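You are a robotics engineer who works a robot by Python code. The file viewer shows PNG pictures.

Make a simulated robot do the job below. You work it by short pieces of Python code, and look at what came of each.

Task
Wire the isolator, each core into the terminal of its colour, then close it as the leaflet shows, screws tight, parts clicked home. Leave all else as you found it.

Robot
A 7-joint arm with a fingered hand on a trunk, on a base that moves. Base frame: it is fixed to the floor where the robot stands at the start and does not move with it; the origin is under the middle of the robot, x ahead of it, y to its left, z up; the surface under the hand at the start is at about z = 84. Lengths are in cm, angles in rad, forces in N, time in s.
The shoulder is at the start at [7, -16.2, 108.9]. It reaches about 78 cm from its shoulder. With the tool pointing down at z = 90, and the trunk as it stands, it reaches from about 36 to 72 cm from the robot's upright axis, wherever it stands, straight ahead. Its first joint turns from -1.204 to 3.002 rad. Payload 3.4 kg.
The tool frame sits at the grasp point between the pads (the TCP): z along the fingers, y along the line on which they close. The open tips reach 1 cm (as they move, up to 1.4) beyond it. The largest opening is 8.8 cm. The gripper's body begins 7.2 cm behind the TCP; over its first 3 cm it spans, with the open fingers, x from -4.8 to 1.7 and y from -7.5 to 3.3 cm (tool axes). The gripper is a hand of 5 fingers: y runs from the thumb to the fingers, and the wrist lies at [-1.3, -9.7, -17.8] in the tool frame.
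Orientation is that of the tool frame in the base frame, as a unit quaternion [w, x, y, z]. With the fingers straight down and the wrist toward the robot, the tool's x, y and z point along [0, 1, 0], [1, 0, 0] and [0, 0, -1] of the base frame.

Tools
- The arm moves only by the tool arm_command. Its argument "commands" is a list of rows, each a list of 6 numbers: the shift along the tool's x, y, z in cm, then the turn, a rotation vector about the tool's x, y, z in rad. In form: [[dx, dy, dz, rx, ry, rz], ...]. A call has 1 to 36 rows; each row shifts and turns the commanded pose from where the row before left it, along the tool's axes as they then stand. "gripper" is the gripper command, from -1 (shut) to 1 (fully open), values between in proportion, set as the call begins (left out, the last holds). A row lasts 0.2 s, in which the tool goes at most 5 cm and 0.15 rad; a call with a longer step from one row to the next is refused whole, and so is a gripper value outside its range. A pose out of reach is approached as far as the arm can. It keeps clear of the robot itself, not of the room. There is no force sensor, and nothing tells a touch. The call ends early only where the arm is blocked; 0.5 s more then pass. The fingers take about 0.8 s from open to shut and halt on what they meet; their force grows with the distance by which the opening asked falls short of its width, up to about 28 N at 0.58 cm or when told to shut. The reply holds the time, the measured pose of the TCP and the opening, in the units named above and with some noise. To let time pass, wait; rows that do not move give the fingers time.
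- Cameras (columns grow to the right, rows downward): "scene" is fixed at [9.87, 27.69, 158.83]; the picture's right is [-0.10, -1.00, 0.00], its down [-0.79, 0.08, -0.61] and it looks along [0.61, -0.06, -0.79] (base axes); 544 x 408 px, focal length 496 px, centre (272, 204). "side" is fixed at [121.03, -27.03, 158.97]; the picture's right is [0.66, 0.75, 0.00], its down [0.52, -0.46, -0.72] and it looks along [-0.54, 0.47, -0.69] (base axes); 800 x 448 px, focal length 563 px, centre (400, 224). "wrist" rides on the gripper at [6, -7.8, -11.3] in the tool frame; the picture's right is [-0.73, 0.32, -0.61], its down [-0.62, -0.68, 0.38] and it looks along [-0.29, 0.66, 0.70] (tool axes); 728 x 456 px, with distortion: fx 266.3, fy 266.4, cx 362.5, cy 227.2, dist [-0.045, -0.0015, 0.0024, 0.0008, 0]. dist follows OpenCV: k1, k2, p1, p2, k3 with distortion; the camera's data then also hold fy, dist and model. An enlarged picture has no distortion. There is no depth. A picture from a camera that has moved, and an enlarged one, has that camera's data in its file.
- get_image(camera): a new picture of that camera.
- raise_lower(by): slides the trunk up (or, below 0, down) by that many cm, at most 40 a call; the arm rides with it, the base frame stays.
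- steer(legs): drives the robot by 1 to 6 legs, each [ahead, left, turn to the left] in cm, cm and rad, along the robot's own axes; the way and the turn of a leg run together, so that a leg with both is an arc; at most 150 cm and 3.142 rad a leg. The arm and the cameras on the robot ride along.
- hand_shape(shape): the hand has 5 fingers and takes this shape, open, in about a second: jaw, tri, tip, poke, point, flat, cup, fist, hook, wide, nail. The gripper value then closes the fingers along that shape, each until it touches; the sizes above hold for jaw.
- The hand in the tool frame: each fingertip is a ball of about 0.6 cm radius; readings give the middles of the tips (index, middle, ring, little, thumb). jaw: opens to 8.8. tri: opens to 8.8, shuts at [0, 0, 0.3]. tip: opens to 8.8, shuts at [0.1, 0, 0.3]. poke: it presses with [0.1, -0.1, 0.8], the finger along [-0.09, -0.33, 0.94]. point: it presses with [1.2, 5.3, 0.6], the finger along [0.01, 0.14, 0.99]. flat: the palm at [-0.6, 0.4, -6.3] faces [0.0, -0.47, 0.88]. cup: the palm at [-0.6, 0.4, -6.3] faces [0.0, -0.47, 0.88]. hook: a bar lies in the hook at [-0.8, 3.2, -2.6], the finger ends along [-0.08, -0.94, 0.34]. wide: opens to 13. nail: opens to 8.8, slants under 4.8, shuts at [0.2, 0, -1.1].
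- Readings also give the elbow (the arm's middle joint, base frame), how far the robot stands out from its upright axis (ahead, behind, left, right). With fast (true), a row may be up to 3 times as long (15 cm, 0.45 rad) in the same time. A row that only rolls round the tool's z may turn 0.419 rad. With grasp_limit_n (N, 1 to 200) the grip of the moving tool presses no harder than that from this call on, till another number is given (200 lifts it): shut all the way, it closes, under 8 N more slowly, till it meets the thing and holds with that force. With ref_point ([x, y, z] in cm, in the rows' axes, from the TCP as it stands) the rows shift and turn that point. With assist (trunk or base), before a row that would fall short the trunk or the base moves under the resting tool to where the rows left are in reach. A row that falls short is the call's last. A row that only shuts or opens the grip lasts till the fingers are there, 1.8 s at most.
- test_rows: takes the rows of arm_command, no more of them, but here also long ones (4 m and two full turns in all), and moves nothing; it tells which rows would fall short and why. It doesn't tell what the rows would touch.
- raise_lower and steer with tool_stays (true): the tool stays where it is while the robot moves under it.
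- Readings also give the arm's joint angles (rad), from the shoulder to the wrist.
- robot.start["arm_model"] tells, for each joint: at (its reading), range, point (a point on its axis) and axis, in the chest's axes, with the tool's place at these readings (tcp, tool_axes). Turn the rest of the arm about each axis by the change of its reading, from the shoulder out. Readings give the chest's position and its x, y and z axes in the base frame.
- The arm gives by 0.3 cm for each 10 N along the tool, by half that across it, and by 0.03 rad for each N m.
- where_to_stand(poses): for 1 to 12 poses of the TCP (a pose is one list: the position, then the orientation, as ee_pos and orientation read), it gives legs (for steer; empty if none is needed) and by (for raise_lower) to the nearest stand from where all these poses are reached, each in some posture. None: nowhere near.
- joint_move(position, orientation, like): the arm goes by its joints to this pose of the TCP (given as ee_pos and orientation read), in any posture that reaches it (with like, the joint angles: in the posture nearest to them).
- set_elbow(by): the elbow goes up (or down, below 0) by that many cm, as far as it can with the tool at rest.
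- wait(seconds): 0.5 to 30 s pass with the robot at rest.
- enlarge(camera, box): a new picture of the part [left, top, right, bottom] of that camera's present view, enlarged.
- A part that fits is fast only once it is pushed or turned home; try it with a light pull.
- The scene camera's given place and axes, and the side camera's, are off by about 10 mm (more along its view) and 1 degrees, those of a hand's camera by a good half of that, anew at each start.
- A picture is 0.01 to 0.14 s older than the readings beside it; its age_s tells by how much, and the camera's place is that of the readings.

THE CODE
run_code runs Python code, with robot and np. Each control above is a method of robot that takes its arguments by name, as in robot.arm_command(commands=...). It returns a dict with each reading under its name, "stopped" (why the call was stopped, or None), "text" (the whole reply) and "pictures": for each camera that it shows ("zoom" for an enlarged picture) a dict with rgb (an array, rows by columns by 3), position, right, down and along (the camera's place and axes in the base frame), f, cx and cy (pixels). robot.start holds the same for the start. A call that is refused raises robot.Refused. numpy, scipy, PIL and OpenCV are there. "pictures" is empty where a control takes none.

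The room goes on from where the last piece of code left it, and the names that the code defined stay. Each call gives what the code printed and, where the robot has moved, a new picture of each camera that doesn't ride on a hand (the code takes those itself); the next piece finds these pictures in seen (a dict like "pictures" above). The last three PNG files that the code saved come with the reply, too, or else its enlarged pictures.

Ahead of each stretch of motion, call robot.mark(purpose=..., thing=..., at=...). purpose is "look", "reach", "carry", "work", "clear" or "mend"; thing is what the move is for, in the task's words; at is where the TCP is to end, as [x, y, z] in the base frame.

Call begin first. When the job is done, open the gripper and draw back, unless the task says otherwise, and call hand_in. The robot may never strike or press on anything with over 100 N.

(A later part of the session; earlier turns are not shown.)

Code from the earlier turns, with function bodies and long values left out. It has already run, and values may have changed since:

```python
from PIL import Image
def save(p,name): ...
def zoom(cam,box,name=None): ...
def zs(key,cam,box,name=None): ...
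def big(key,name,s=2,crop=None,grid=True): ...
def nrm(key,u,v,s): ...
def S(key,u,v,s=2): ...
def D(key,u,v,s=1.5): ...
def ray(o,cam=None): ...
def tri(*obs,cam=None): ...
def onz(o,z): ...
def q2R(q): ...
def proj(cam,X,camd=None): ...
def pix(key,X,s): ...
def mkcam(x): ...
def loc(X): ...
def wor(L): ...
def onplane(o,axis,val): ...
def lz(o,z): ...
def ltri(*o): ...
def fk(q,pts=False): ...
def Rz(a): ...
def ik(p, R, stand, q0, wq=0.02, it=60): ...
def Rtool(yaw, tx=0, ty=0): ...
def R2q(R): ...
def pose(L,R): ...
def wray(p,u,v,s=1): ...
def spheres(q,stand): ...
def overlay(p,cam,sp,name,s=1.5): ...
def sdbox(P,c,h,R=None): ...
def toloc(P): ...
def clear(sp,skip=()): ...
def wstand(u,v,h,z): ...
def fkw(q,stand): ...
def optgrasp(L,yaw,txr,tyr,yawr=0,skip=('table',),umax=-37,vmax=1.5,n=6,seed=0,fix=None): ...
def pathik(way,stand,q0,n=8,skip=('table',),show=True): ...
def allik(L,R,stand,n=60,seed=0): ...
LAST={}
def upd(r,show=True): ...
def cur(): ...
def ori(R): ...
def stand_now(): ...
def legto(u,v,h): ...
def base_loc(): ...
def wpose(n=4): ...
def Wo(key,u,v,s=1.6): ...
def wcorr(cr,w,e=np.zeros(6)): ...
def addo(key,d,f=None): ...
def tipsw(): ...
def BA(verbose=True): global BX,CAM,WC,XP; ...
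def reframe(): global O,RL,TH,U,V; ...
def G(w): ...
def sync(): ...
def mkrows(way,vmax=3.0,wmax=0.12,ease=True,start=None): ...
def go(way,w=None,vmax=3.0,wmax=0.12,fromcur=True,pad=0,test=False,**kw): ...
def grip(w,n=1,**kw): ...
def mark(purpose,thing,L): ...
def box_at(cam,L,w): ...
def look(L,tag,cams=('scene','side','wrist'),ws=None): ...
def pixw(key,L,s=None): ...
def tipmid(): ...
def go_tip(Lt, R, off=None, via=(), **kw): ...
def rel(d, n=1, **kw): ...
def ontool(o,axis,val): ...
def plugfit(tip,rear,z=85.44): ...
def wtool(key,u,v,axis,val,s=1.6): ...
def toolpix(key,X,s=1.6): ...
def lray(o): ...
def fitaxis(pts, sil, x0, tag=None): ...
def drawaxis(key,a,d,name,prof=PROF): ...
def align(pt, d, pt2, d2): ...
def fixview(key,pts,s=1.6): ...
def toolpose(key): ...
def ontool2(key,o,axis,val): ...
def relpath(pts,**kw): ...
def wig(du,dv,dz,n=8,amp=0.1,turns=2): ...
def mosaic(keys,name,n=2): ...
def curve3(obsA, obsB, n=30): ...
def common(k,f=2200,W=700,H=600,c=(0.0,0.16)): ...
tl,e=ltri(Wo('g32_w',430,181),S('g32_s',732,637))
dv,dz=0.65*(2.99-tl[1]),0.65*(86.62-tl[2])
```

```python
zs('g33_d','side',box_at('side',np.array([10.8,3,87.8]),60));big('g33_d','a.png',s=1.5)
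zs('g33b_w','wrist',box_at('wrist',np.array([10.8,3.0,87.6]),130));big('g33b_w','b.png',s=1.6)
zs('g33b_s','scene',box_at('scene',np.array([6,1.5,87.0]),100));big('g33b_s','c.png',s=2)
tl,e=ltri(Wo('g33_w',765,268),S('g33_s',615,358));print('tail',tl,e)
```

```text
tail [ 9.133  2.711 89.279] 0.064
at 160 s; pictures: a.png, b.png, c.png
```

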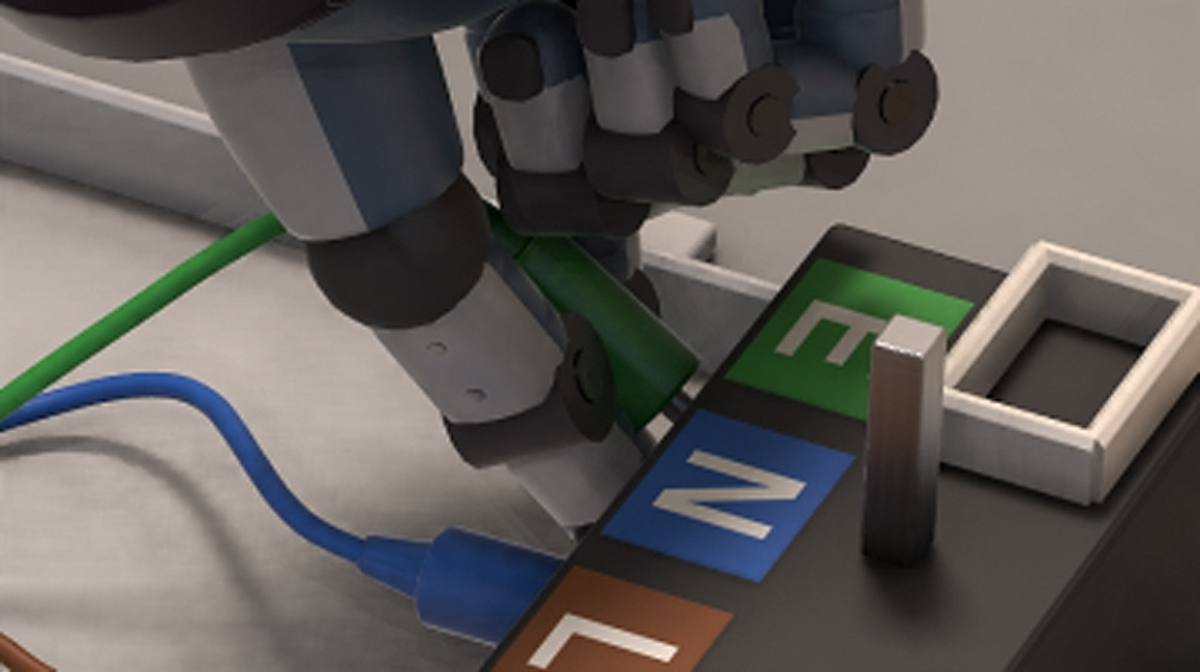

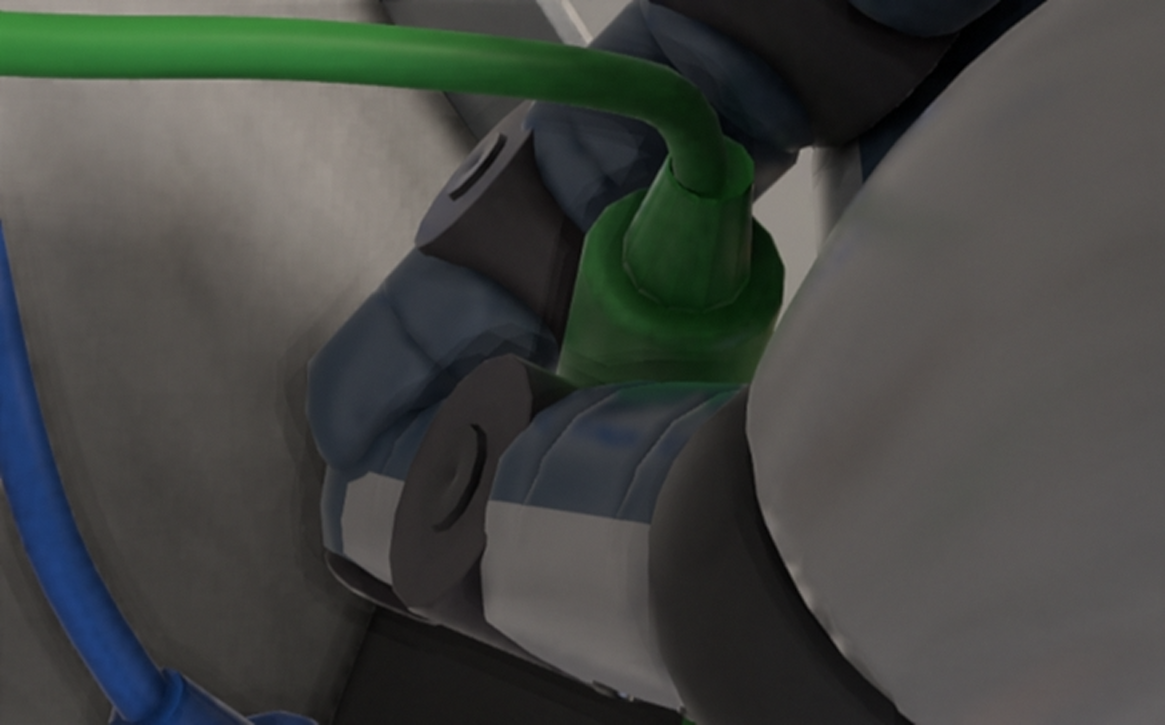

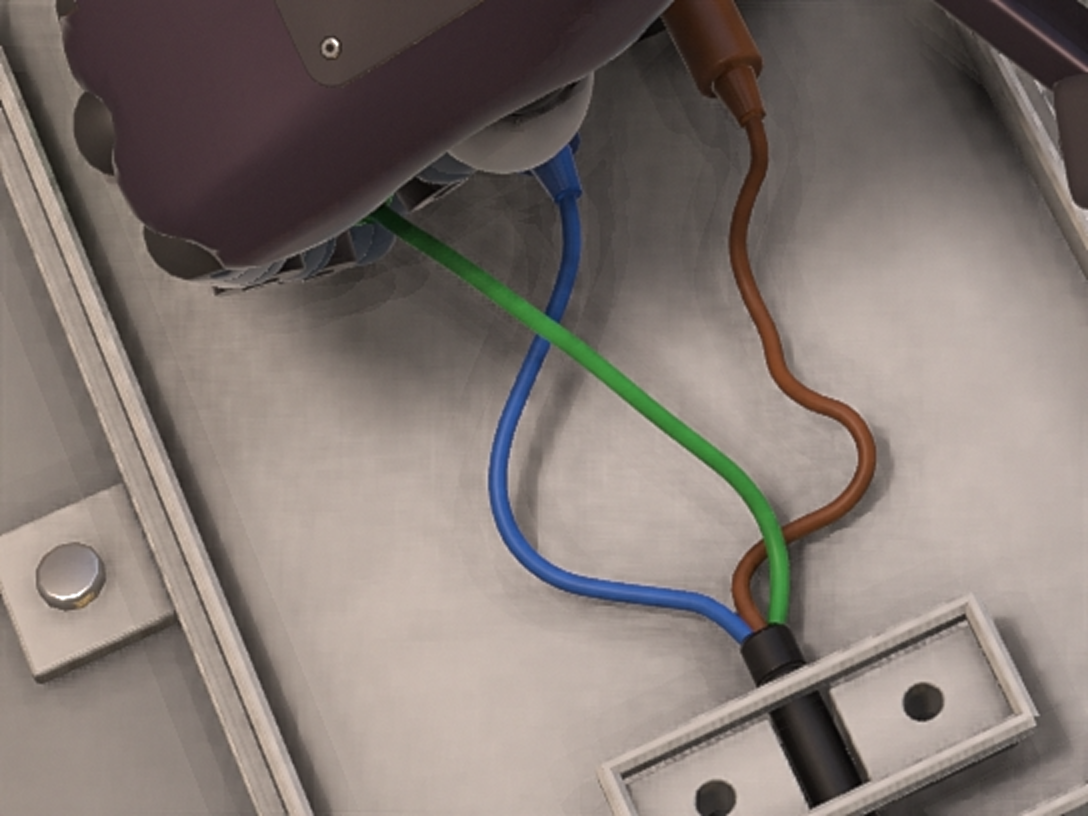

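```python
pts=[(0,Wo('g33b_w',710,168)),(0,S('g33_s',615,358)),(0.87,Wo('g33b_w',686,262)),(2.97,D('g33_d',668,397))]
sil=[(0.53,D('g33_d',590,255)),(0.53,D('g33_d',690,350)),(0.53,Wo('g33b_w',572,300)),(0.53,Wo('g33b_w',560,365)),(0.53,Wo('g33b_w',772,335))]
a,d=fitaxis(pts,sil,np.array([9.1,2.7,89.3,0.1,-0.6]))
drawaxis('g33_d',a,d,'a.png');drawaxis('g33b_w',a,d,'b.png')
print([loc(t) for t in tipsw()])
```

```text
rear [ 9.166  2.735 89.248] tip [12.718  2.783 86.772] yaw,pitch [  0.8 -34.9] sd [1.5 1.1] res 0.072
[array([10.491,  3.004, 86.291]), array([10.099,  2.817, 91.353]), array([11.175,  2.655, 92.323]), array([12.033,  2.549, 93.009]), array([11.059,  2.782, 86.392])]
at 160 s; pictures: a.png, b.png
```

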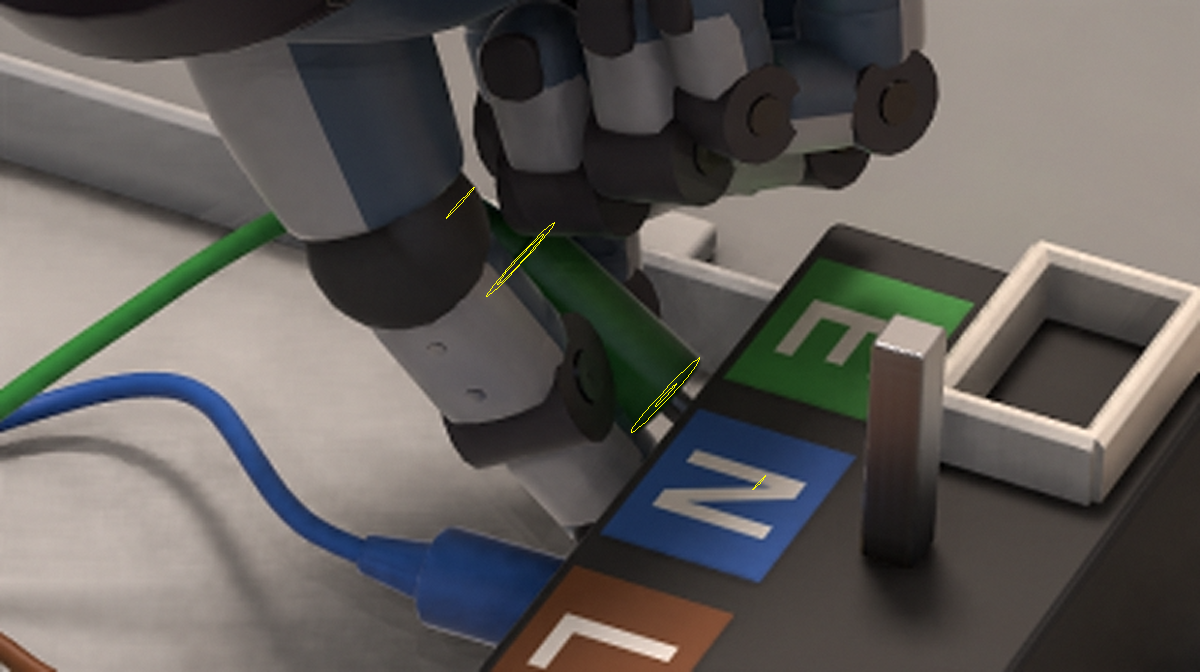

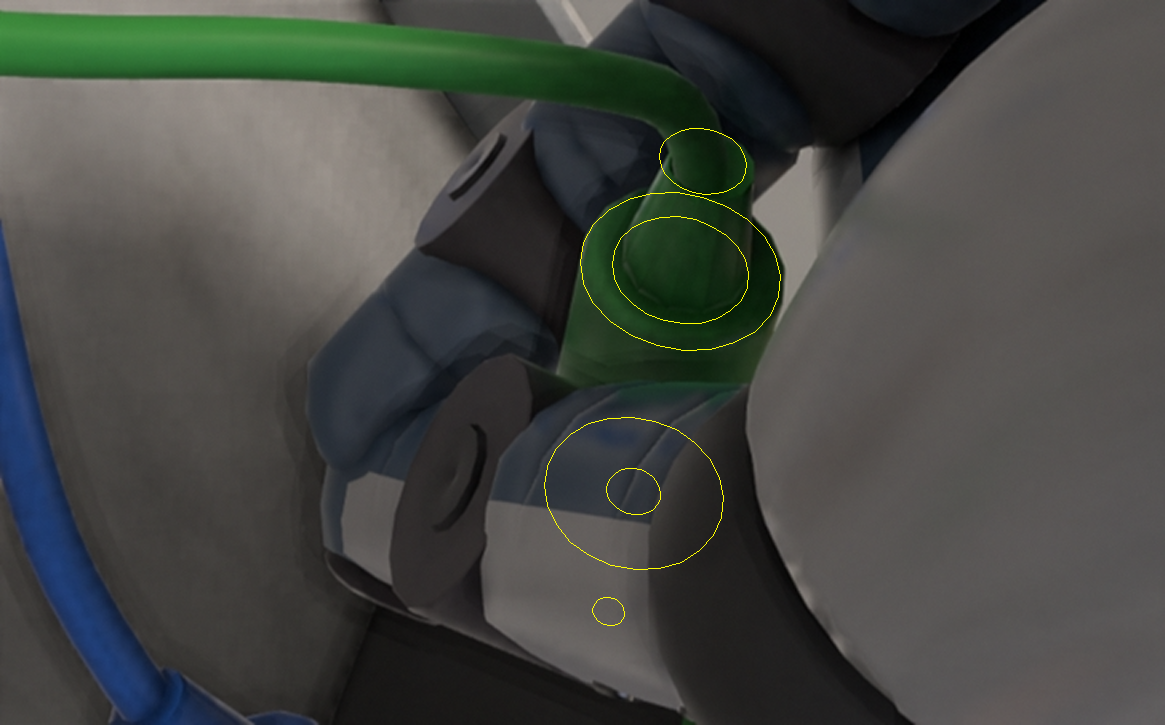

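```python
for p in [(897,103),(765,115),(838,170),(700,160)]:
    print(p,[onplane(D('g33_d',*p),1,v).round(1) for v in (3,4,5,6)])
mark('mend','green core',(10.3,3.1,85.9))
relpath([(-0.13,0,-0.15),(-0.26,0,-0.3),(-0.37,0,-0.45),(-0.45,0,-0.58)],grasp_limit_n=7)
print(LAST['fingertips'])
look(np.array([10.3,3,87.0]),'g34',ws={'side':60,'wrist':220,'scene':40})
```

```text
(897, 103) [array([14. ,  3. , 91.9]), array([13.5,  4. , 91.1]), array([13.1,  5. , 90.4]), array([12.7,  6. , 89.6])]
(765, 115) [array([12.5,  3. , 91.3]), array([12.1,  4. , 90.5]), array([11.6,  5. , 89.7]), array([11.2,  6. , 89. ])]
(838, 170) [array([13.3,  3. , 90.9]), array([12.9,  4. , 90.1]), array([12.5,  5. , 89.3]), array([12.1,  6. , 88.5])]
(700, 160) [array([11.8,  3. , 90.5]), array([11.3,  4. , 89.7]), array([10.9,  5. , 88.9]), array([10.5,  6. , 88.1])]
t 161.8 stop None L [10.444  3.086 85.793] ori [ 91.2  -1.9 -17.1] grip 0.0 q [ 1.44  0.53 -1.62  1.58  1.57 -0.73 -0.62] elb [ -7. -29. 106.]
[[0.21, -0.06, 0.2], [-0.79, -0.18, -4.87], [-2.11, -0.42, -5.35], [-3.08, -0.53, -5.74], [-0.34, -0.49, 0.12]]
at 162 s; pictures: scene, side, a.png, b.png, c.png
```

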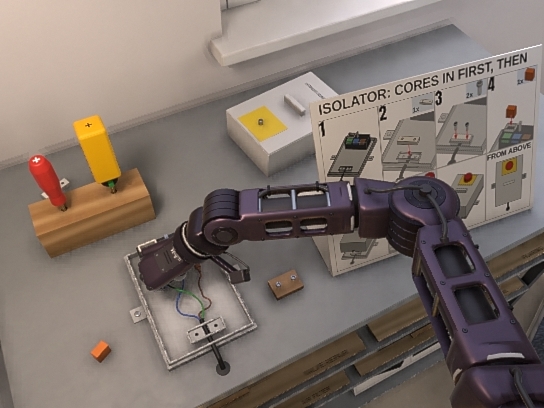

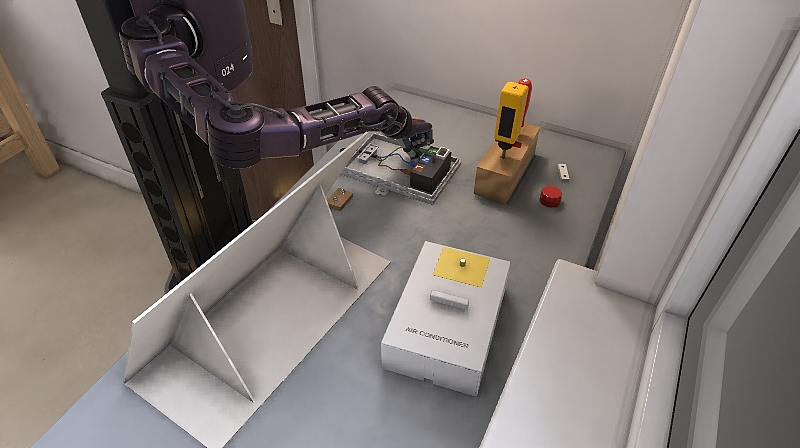

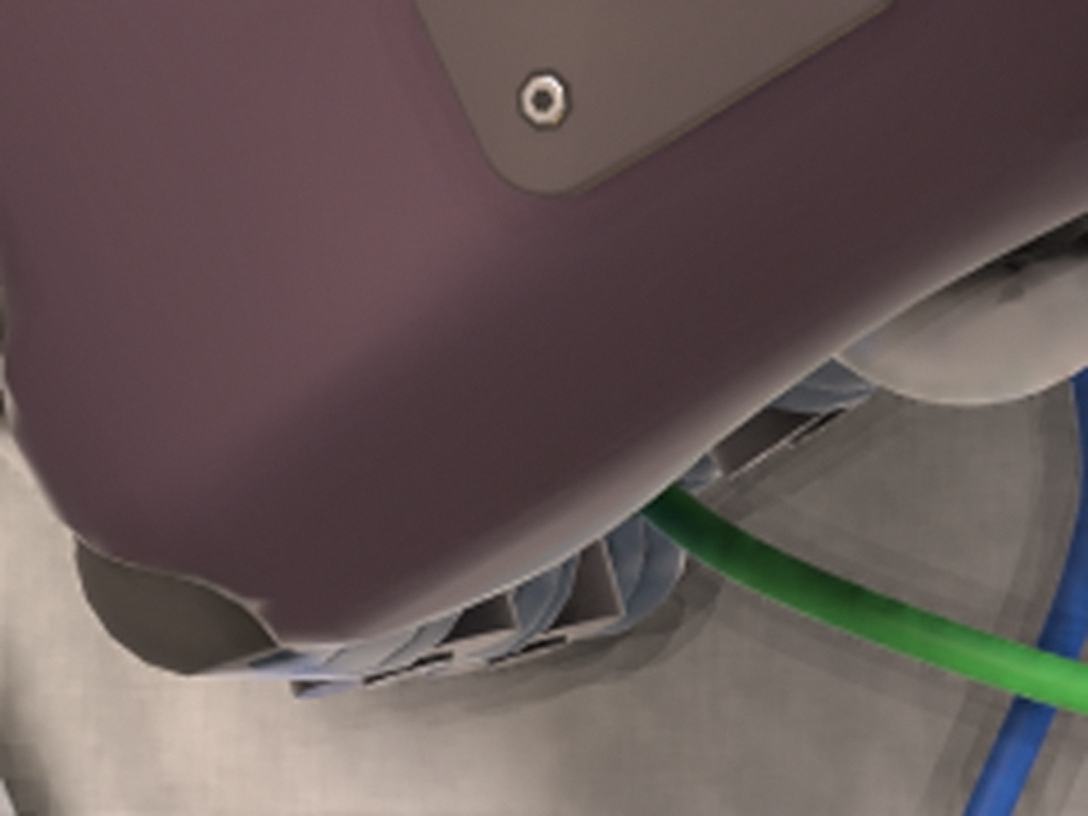

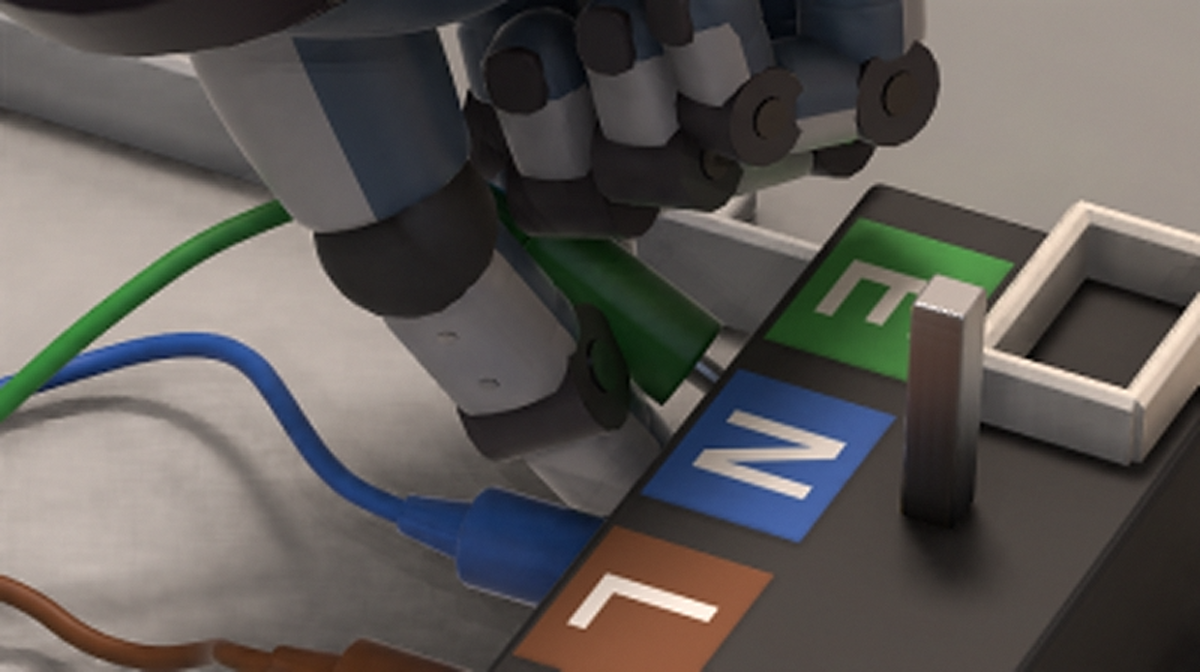

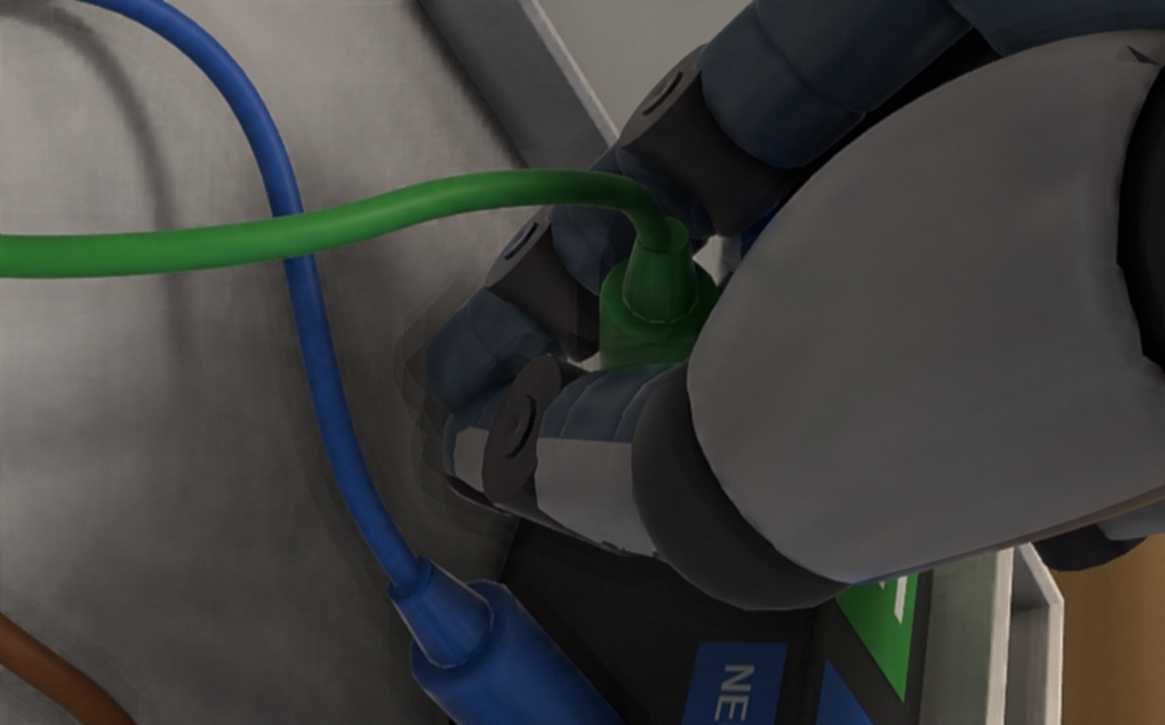

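```python
fixview('g34_w',[(835,596),(827,660)])
pts=[(0,Wo('g34_w',661,237)),(0.87,Wo('g34_w',660,296)),(2.97,D('g34_d',694,365))]
sil=[(0.53,D('g34_d',625,250)),(0.53,D('g34_d',712,320)),(0.53,D('g34_d',645,385)),(0.53,Wo('g34_w',600,310)),(0.53,Wo('g34_w',600,360)),(0.16,S('g34_s',685,488)),(0.16,S('g34_s',655,524))][:5]
a,d=fitaxis(pts,sil,np.array([9.1,2.7,88.6,0.1,-0.5]))
drawaxis('g34_d',a,d,'a.png');drawaxis('g34_w',a,d,'b.png');drawaxis('g34_s',a,d,'c.png')
```

```text
{'E_BR': (835, 596), 'N_BL': (827, 660)} view fix [ 0.042 -0.074 -0.057] res [ 0.3  2.9 -0.5 -2.3]
rear [ 8.793  2.824 88.641] tip [12.553  3.094 86.511] yaw,pitch [  4.1 -29.5] sd [1.9 1.4] res 0.046
at 162 s; pictures: a.png, b.png, c.png
```

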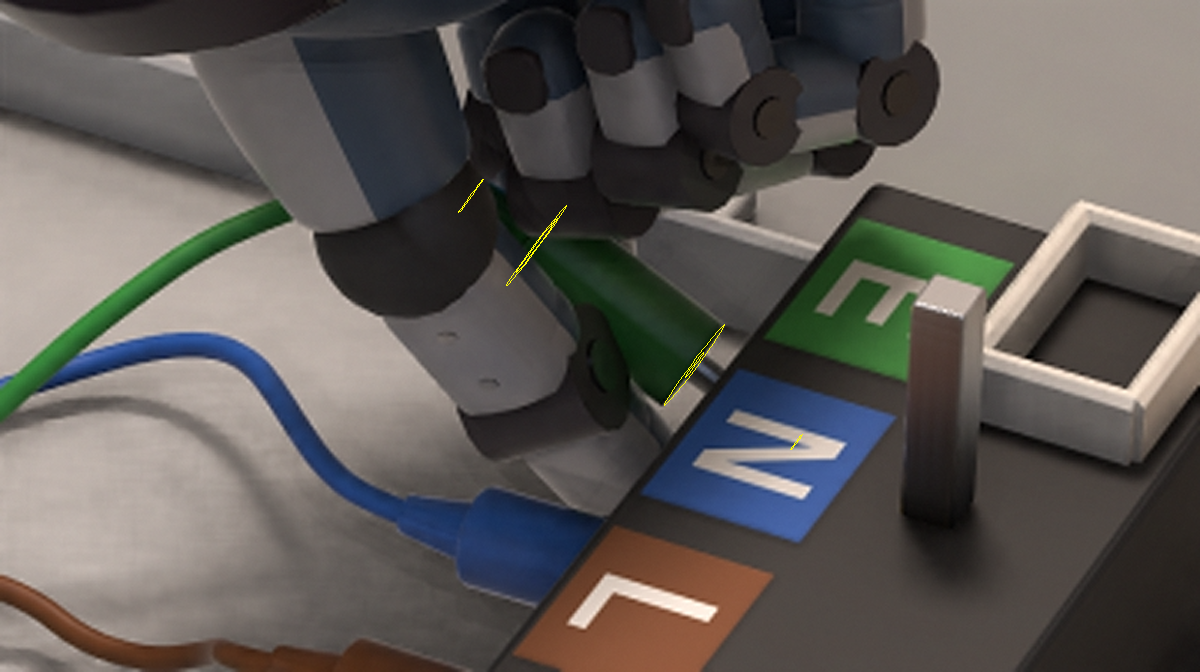

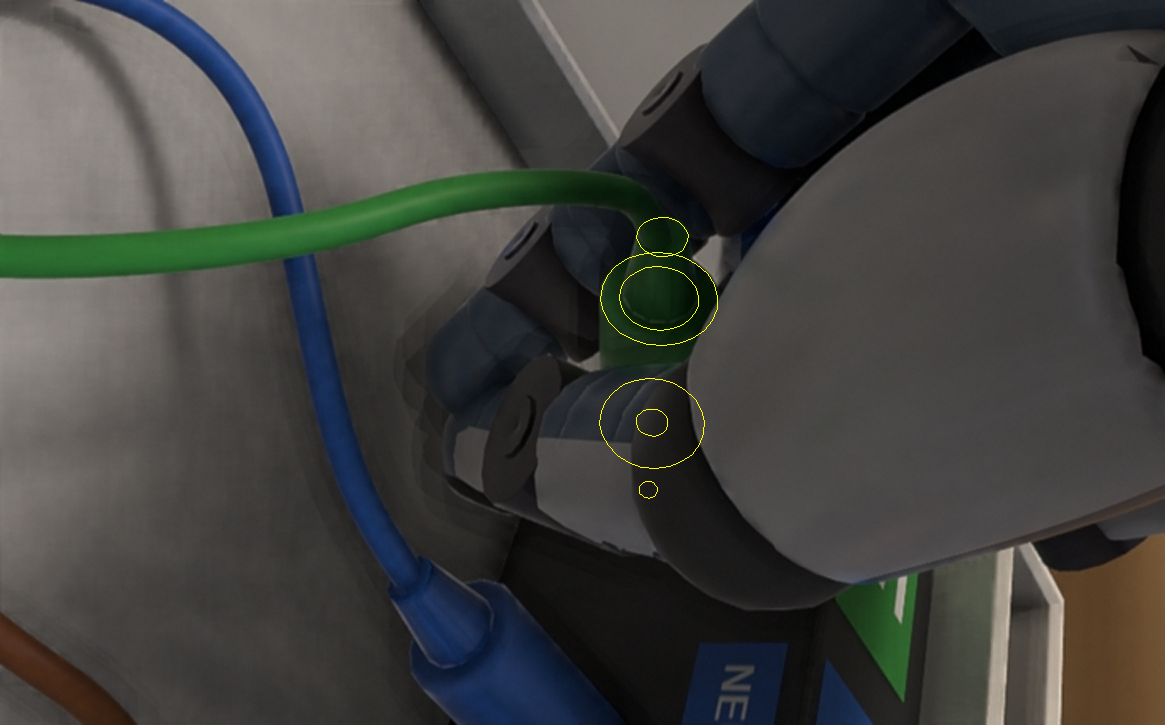

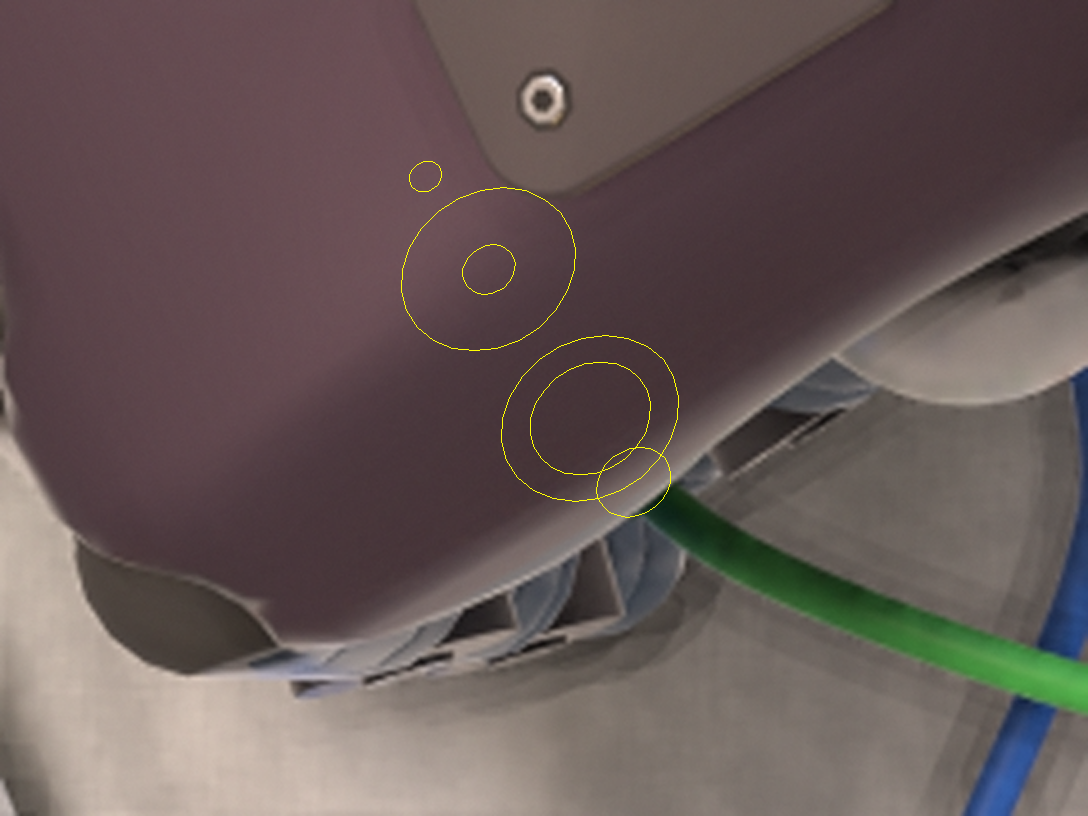

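```python
r=relpath([(0,0.05,0.1),(0,0.1,0.15),(0,0.1,0.15)],gripper=G(1.3))
r=robot.wait(seconds=1.2);upd(r);print(LAST['fingertips'])
look(np.array([10.0,3,86.6]),'g35',ws={'side':60,'wrist':220,'scene':50})
```

```text
t 163.1 stop None L [10.371  3.094 85.893] ori [ 91.2  -1.9 -17.1] grip 1.22 q [ 1.48  0.53 -1.66  1.59  1.6  -0.71 -0.62] elb [ -7. -29. 106.]
t 164.4 stop None L [10.386  3.077 85.863] ori [ 91.2  -1.9 -17.1] grip 1.24 q [ 1.48  0.53 -1.66  1.59  1.6  -0.71 -0.62] elb [ -7. -29. 106.]
[[-0.03, 1.23, 0.38], [-0.66, -0.26, -3.91], [-2.16, -0.57, -4.69], [-2.94, -0.71, -5.19], [0.02, -1.29, 0.18]]
at 164 s; pictures: scene, side, a.png, b.png, c.png
```

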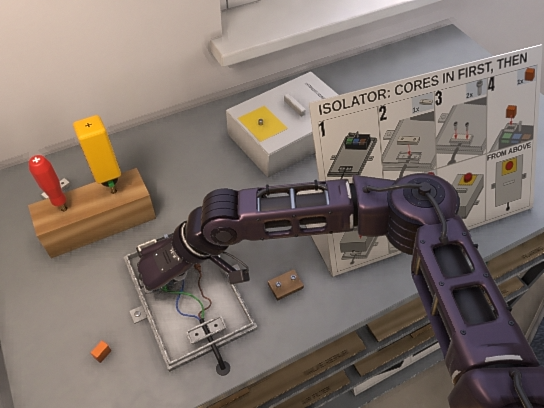

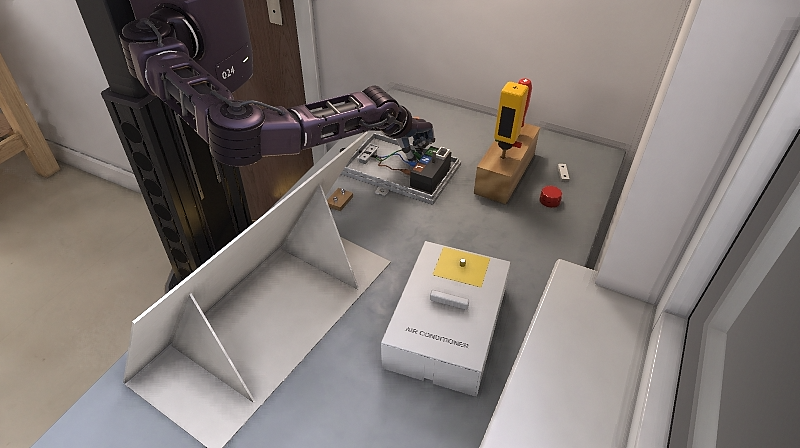

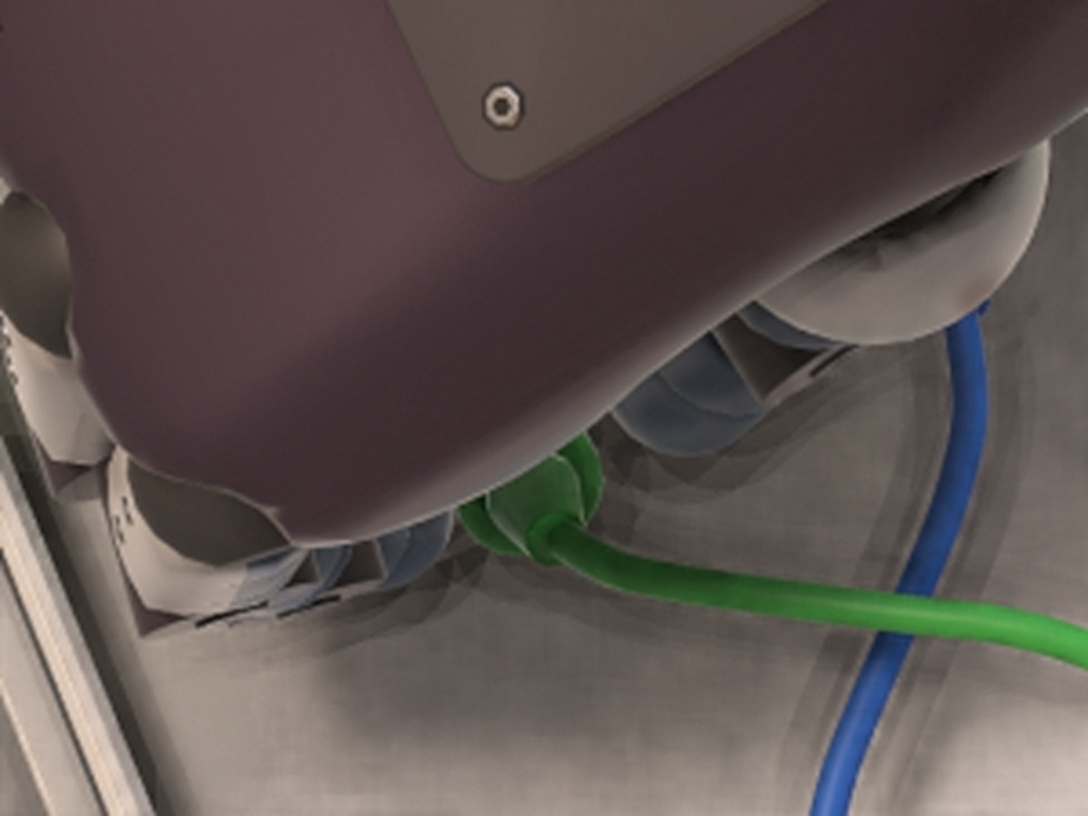

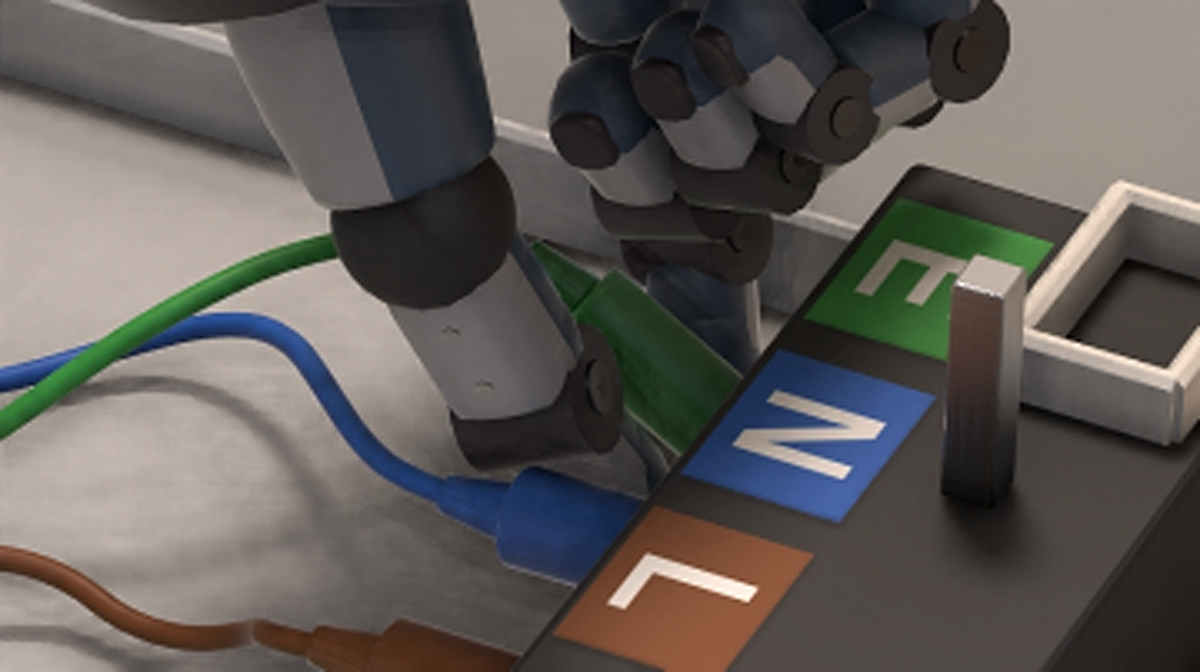

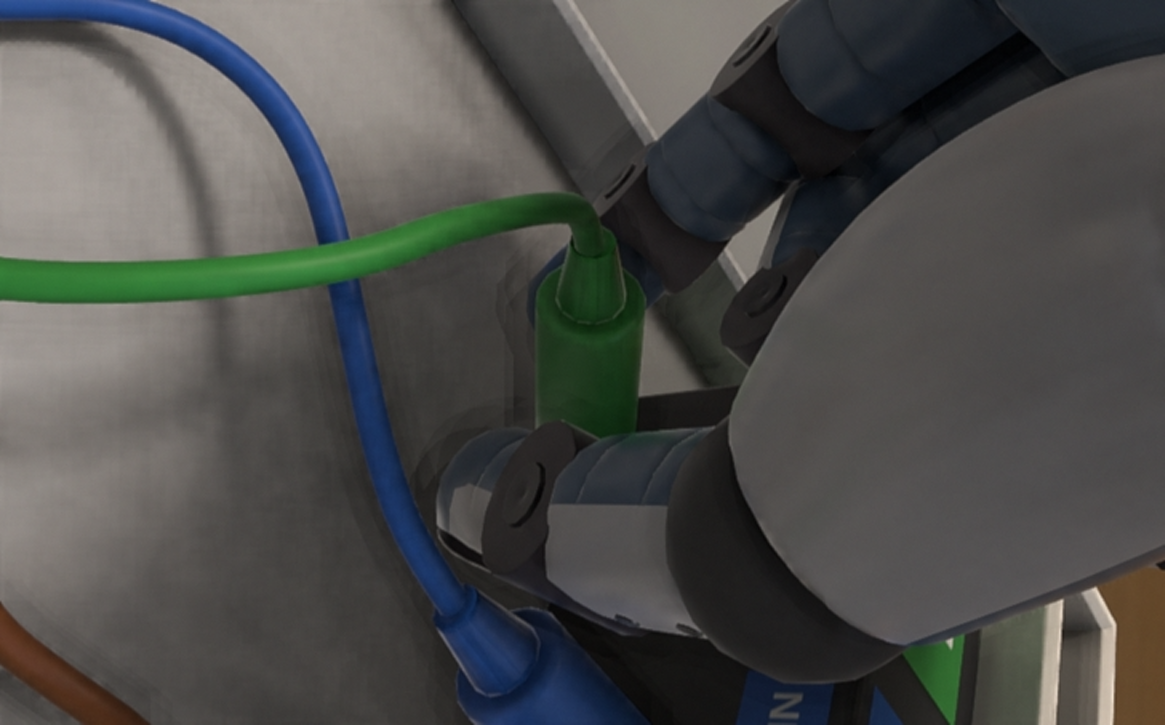

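```python
zs('g35c_w','wrist',box_at('wrist',np.array([11.5,-0.5,87.2]),230));big('g35c_w','a.png',s=1.6)
zs('g35b_w','wrist',box_at('wrist',np.array([9.9,3.0,86.7]),90));big('g35b_w','b.png',s=1.6)
```

```text
at 164 s; pictures: a.png, b.png
```

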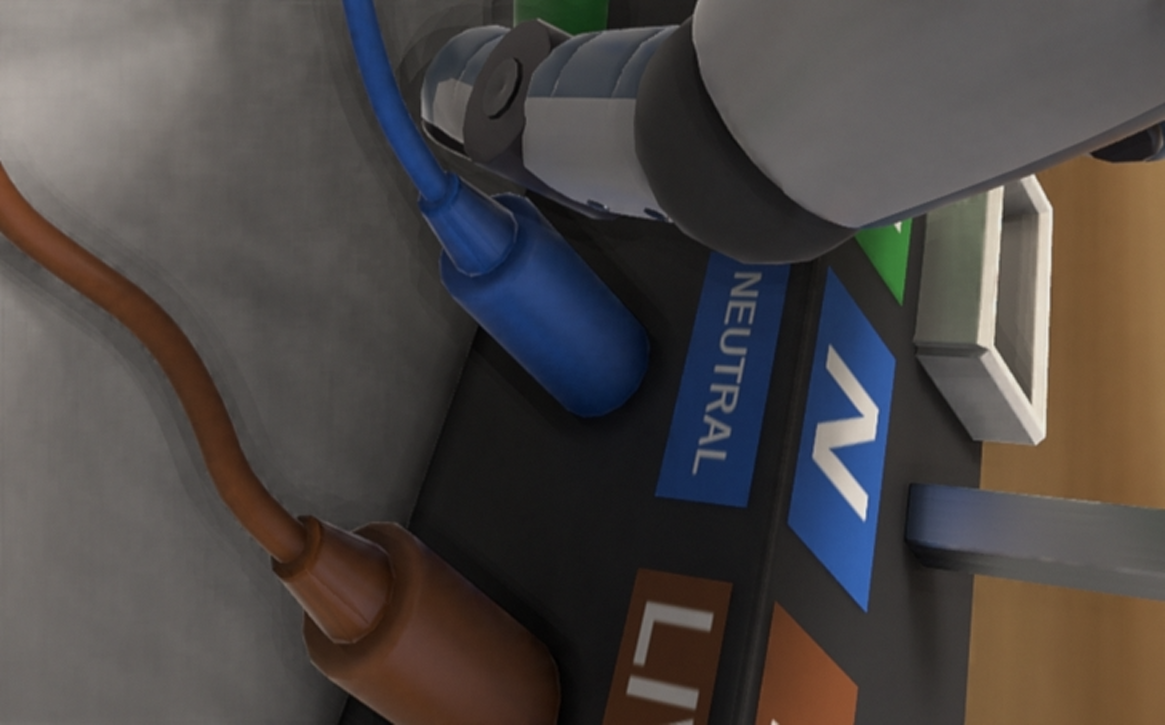

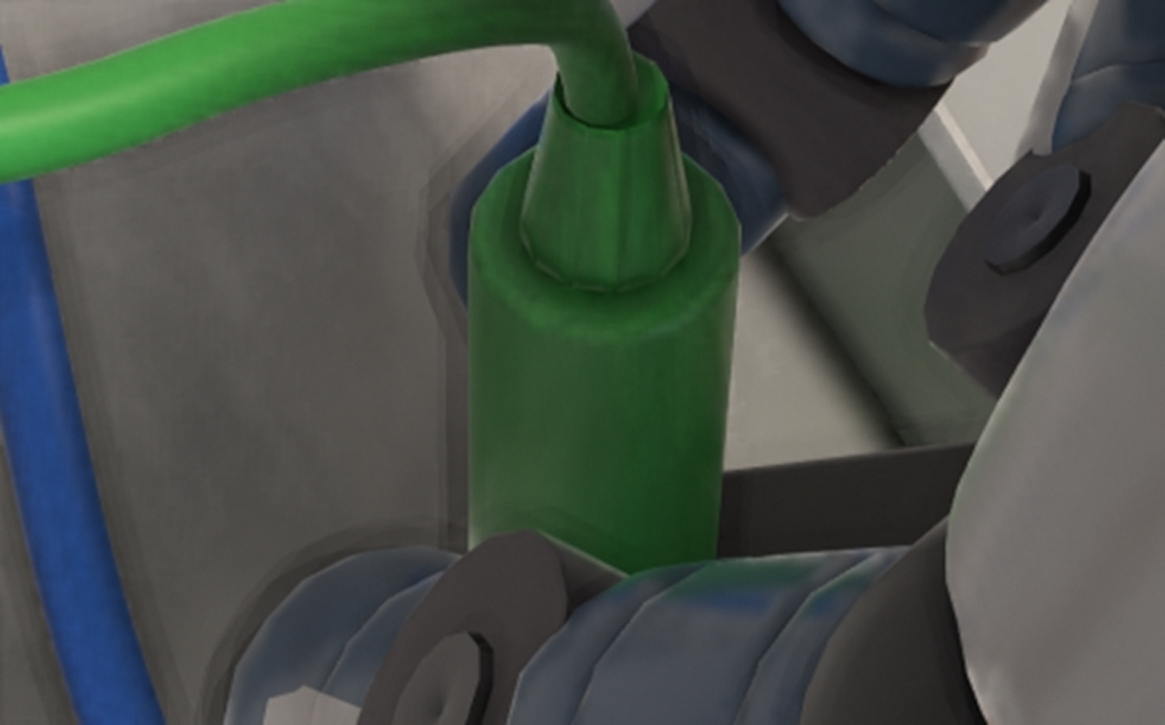

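```python
fixview('g35c_w',[(829,267),(895,360),(789,523),(867,611),(776,602),(858,687)])
pts=[(0,Wo('g35b_w',611,90)),(0,S('g35_s',557,539)),(0.87,Wo('g35b_w',605,232))]
sil=[(0.53,D('g35_d',625,277)),(0.53,D('g35_d',740,372)),(0.53,D('g35_d',630,412)),(0.53,D('g35_d',680,453)),(0.53,Wo('g35b_w',469,300)),(0.53,Wo('g35b_w',468,545)),(0.53,Wo('g35b_w',735,300)),(0.53,Wo('g35b_w',717,550))]
a,d=fitaxis(pts,sil,np.array([8.9,2.9,87.6,0.05,-0.55]))
drawaxis('g35_d',a,d,'a.png');drawaxis('g35b_w',a,d,'b.png')
print(a+1.5*d,tipmid())
```

```text
{'N_BL': (829, 267), 'N_TL': (895, 360), 'N_BR': (789, 523), 'N_TR': (867, 611), 'L_BL': (776, 602), 'L_TL': (858, 687)} view fix [-0.038 -0.    -0.031] res [ 0.4 -0.8  0.8 -0.1 -0.6  1.7 -0.2 -2.8  0.2  1.8 -0.5 -0.3]
rear [ 8.711  3.34  87.289] tip [12.383  3.392 84.994] yaw,pitch [  0.8 -32. ] sd [1.3 0.7] res 0.022
[ 9.983  3.358 86.494] [10.473  3.057 85.596]
at 164 s; pictures: a.png, b.png
```

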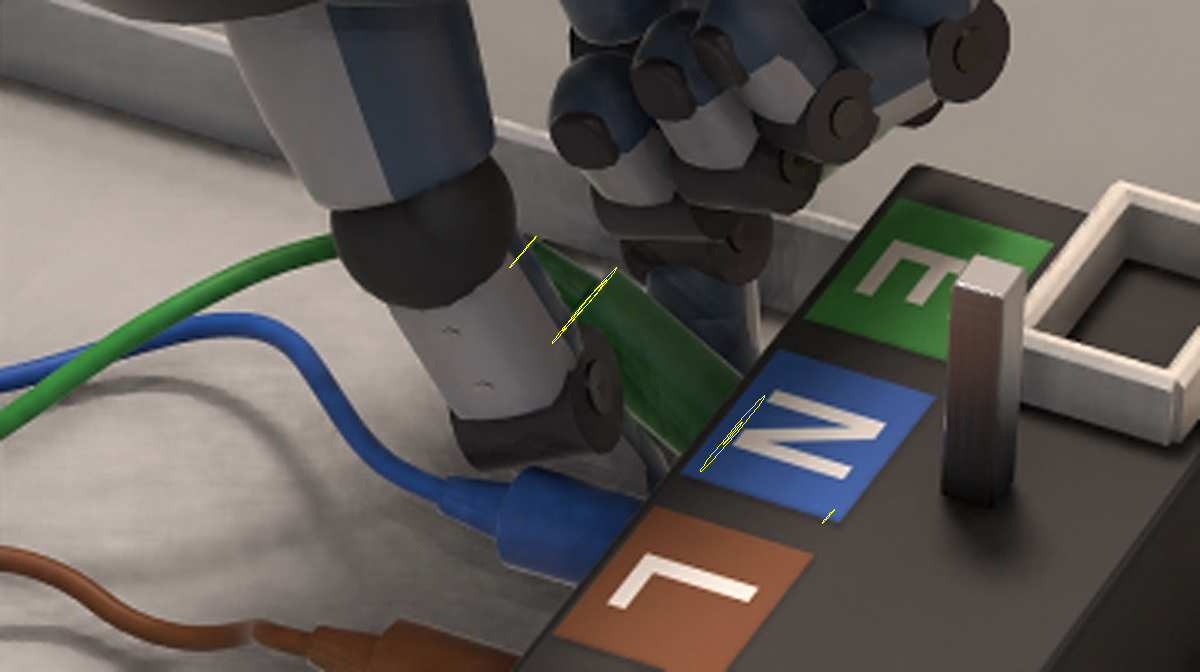

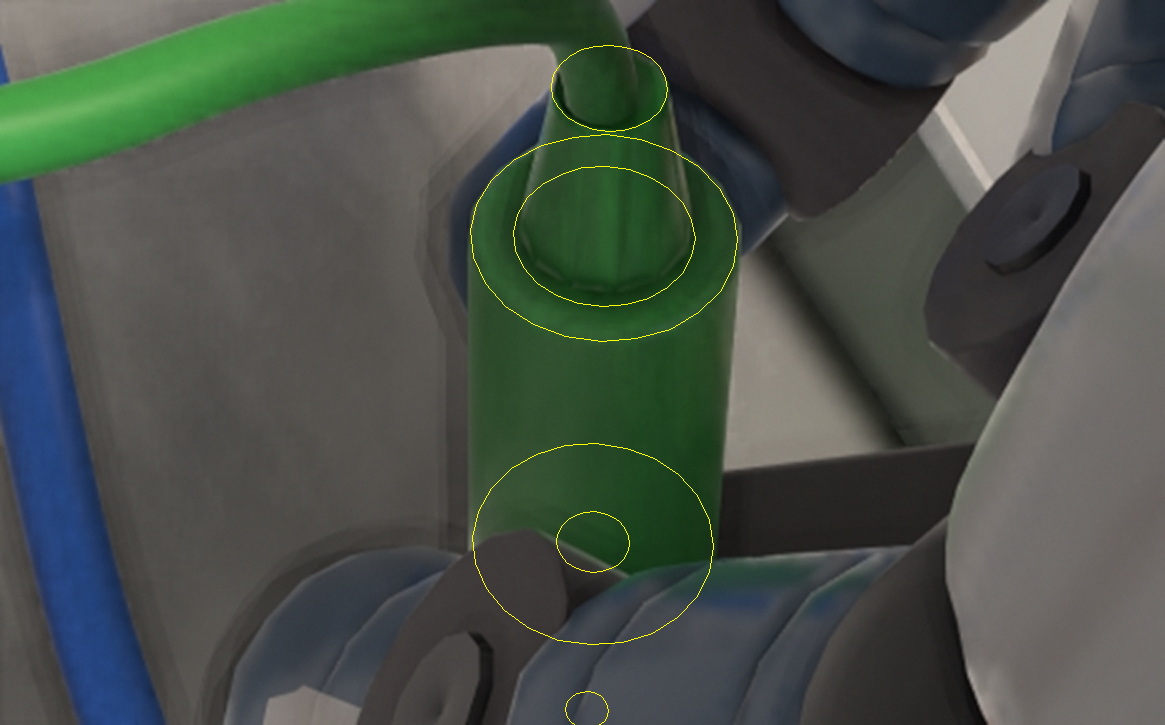

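```python
mark('mend','green core',(10.0,3.4,86.7))
go([((10.3,3.3,86.2),Rtool(91,-2,-16.5),0.3),((9.97,3.38,86.72),Rtool(90.5,-2,-15.5),0.3)],vmax=0.3)
print(LAST['fingertips'],tipmid())
look(np.array([10.0,3,86.6]),'g36',ws={'side':60,'wrist':120,'scene':50})
```

```text
t 165.9 stop None L [10.173  3.455 86.693] ori [ 90.7  -2.1 -15.8] grip 1.24 q [ 1.5   0.52 -1.65  1.6   1.62 -0.74 -0.59] elb [ -7. -29. 107.]
[[-0.03, 1.23, 0.38], [-0.66, -0.26, -3.91], [-2.16, -0.57, -4.69], [-2.94, -0.71, -5.19], [0.02, -1.29, 0.18]] [10.255  3.436 86.424]
at 167 s; pictures: scene, side, a.png, b.png, c.png
```

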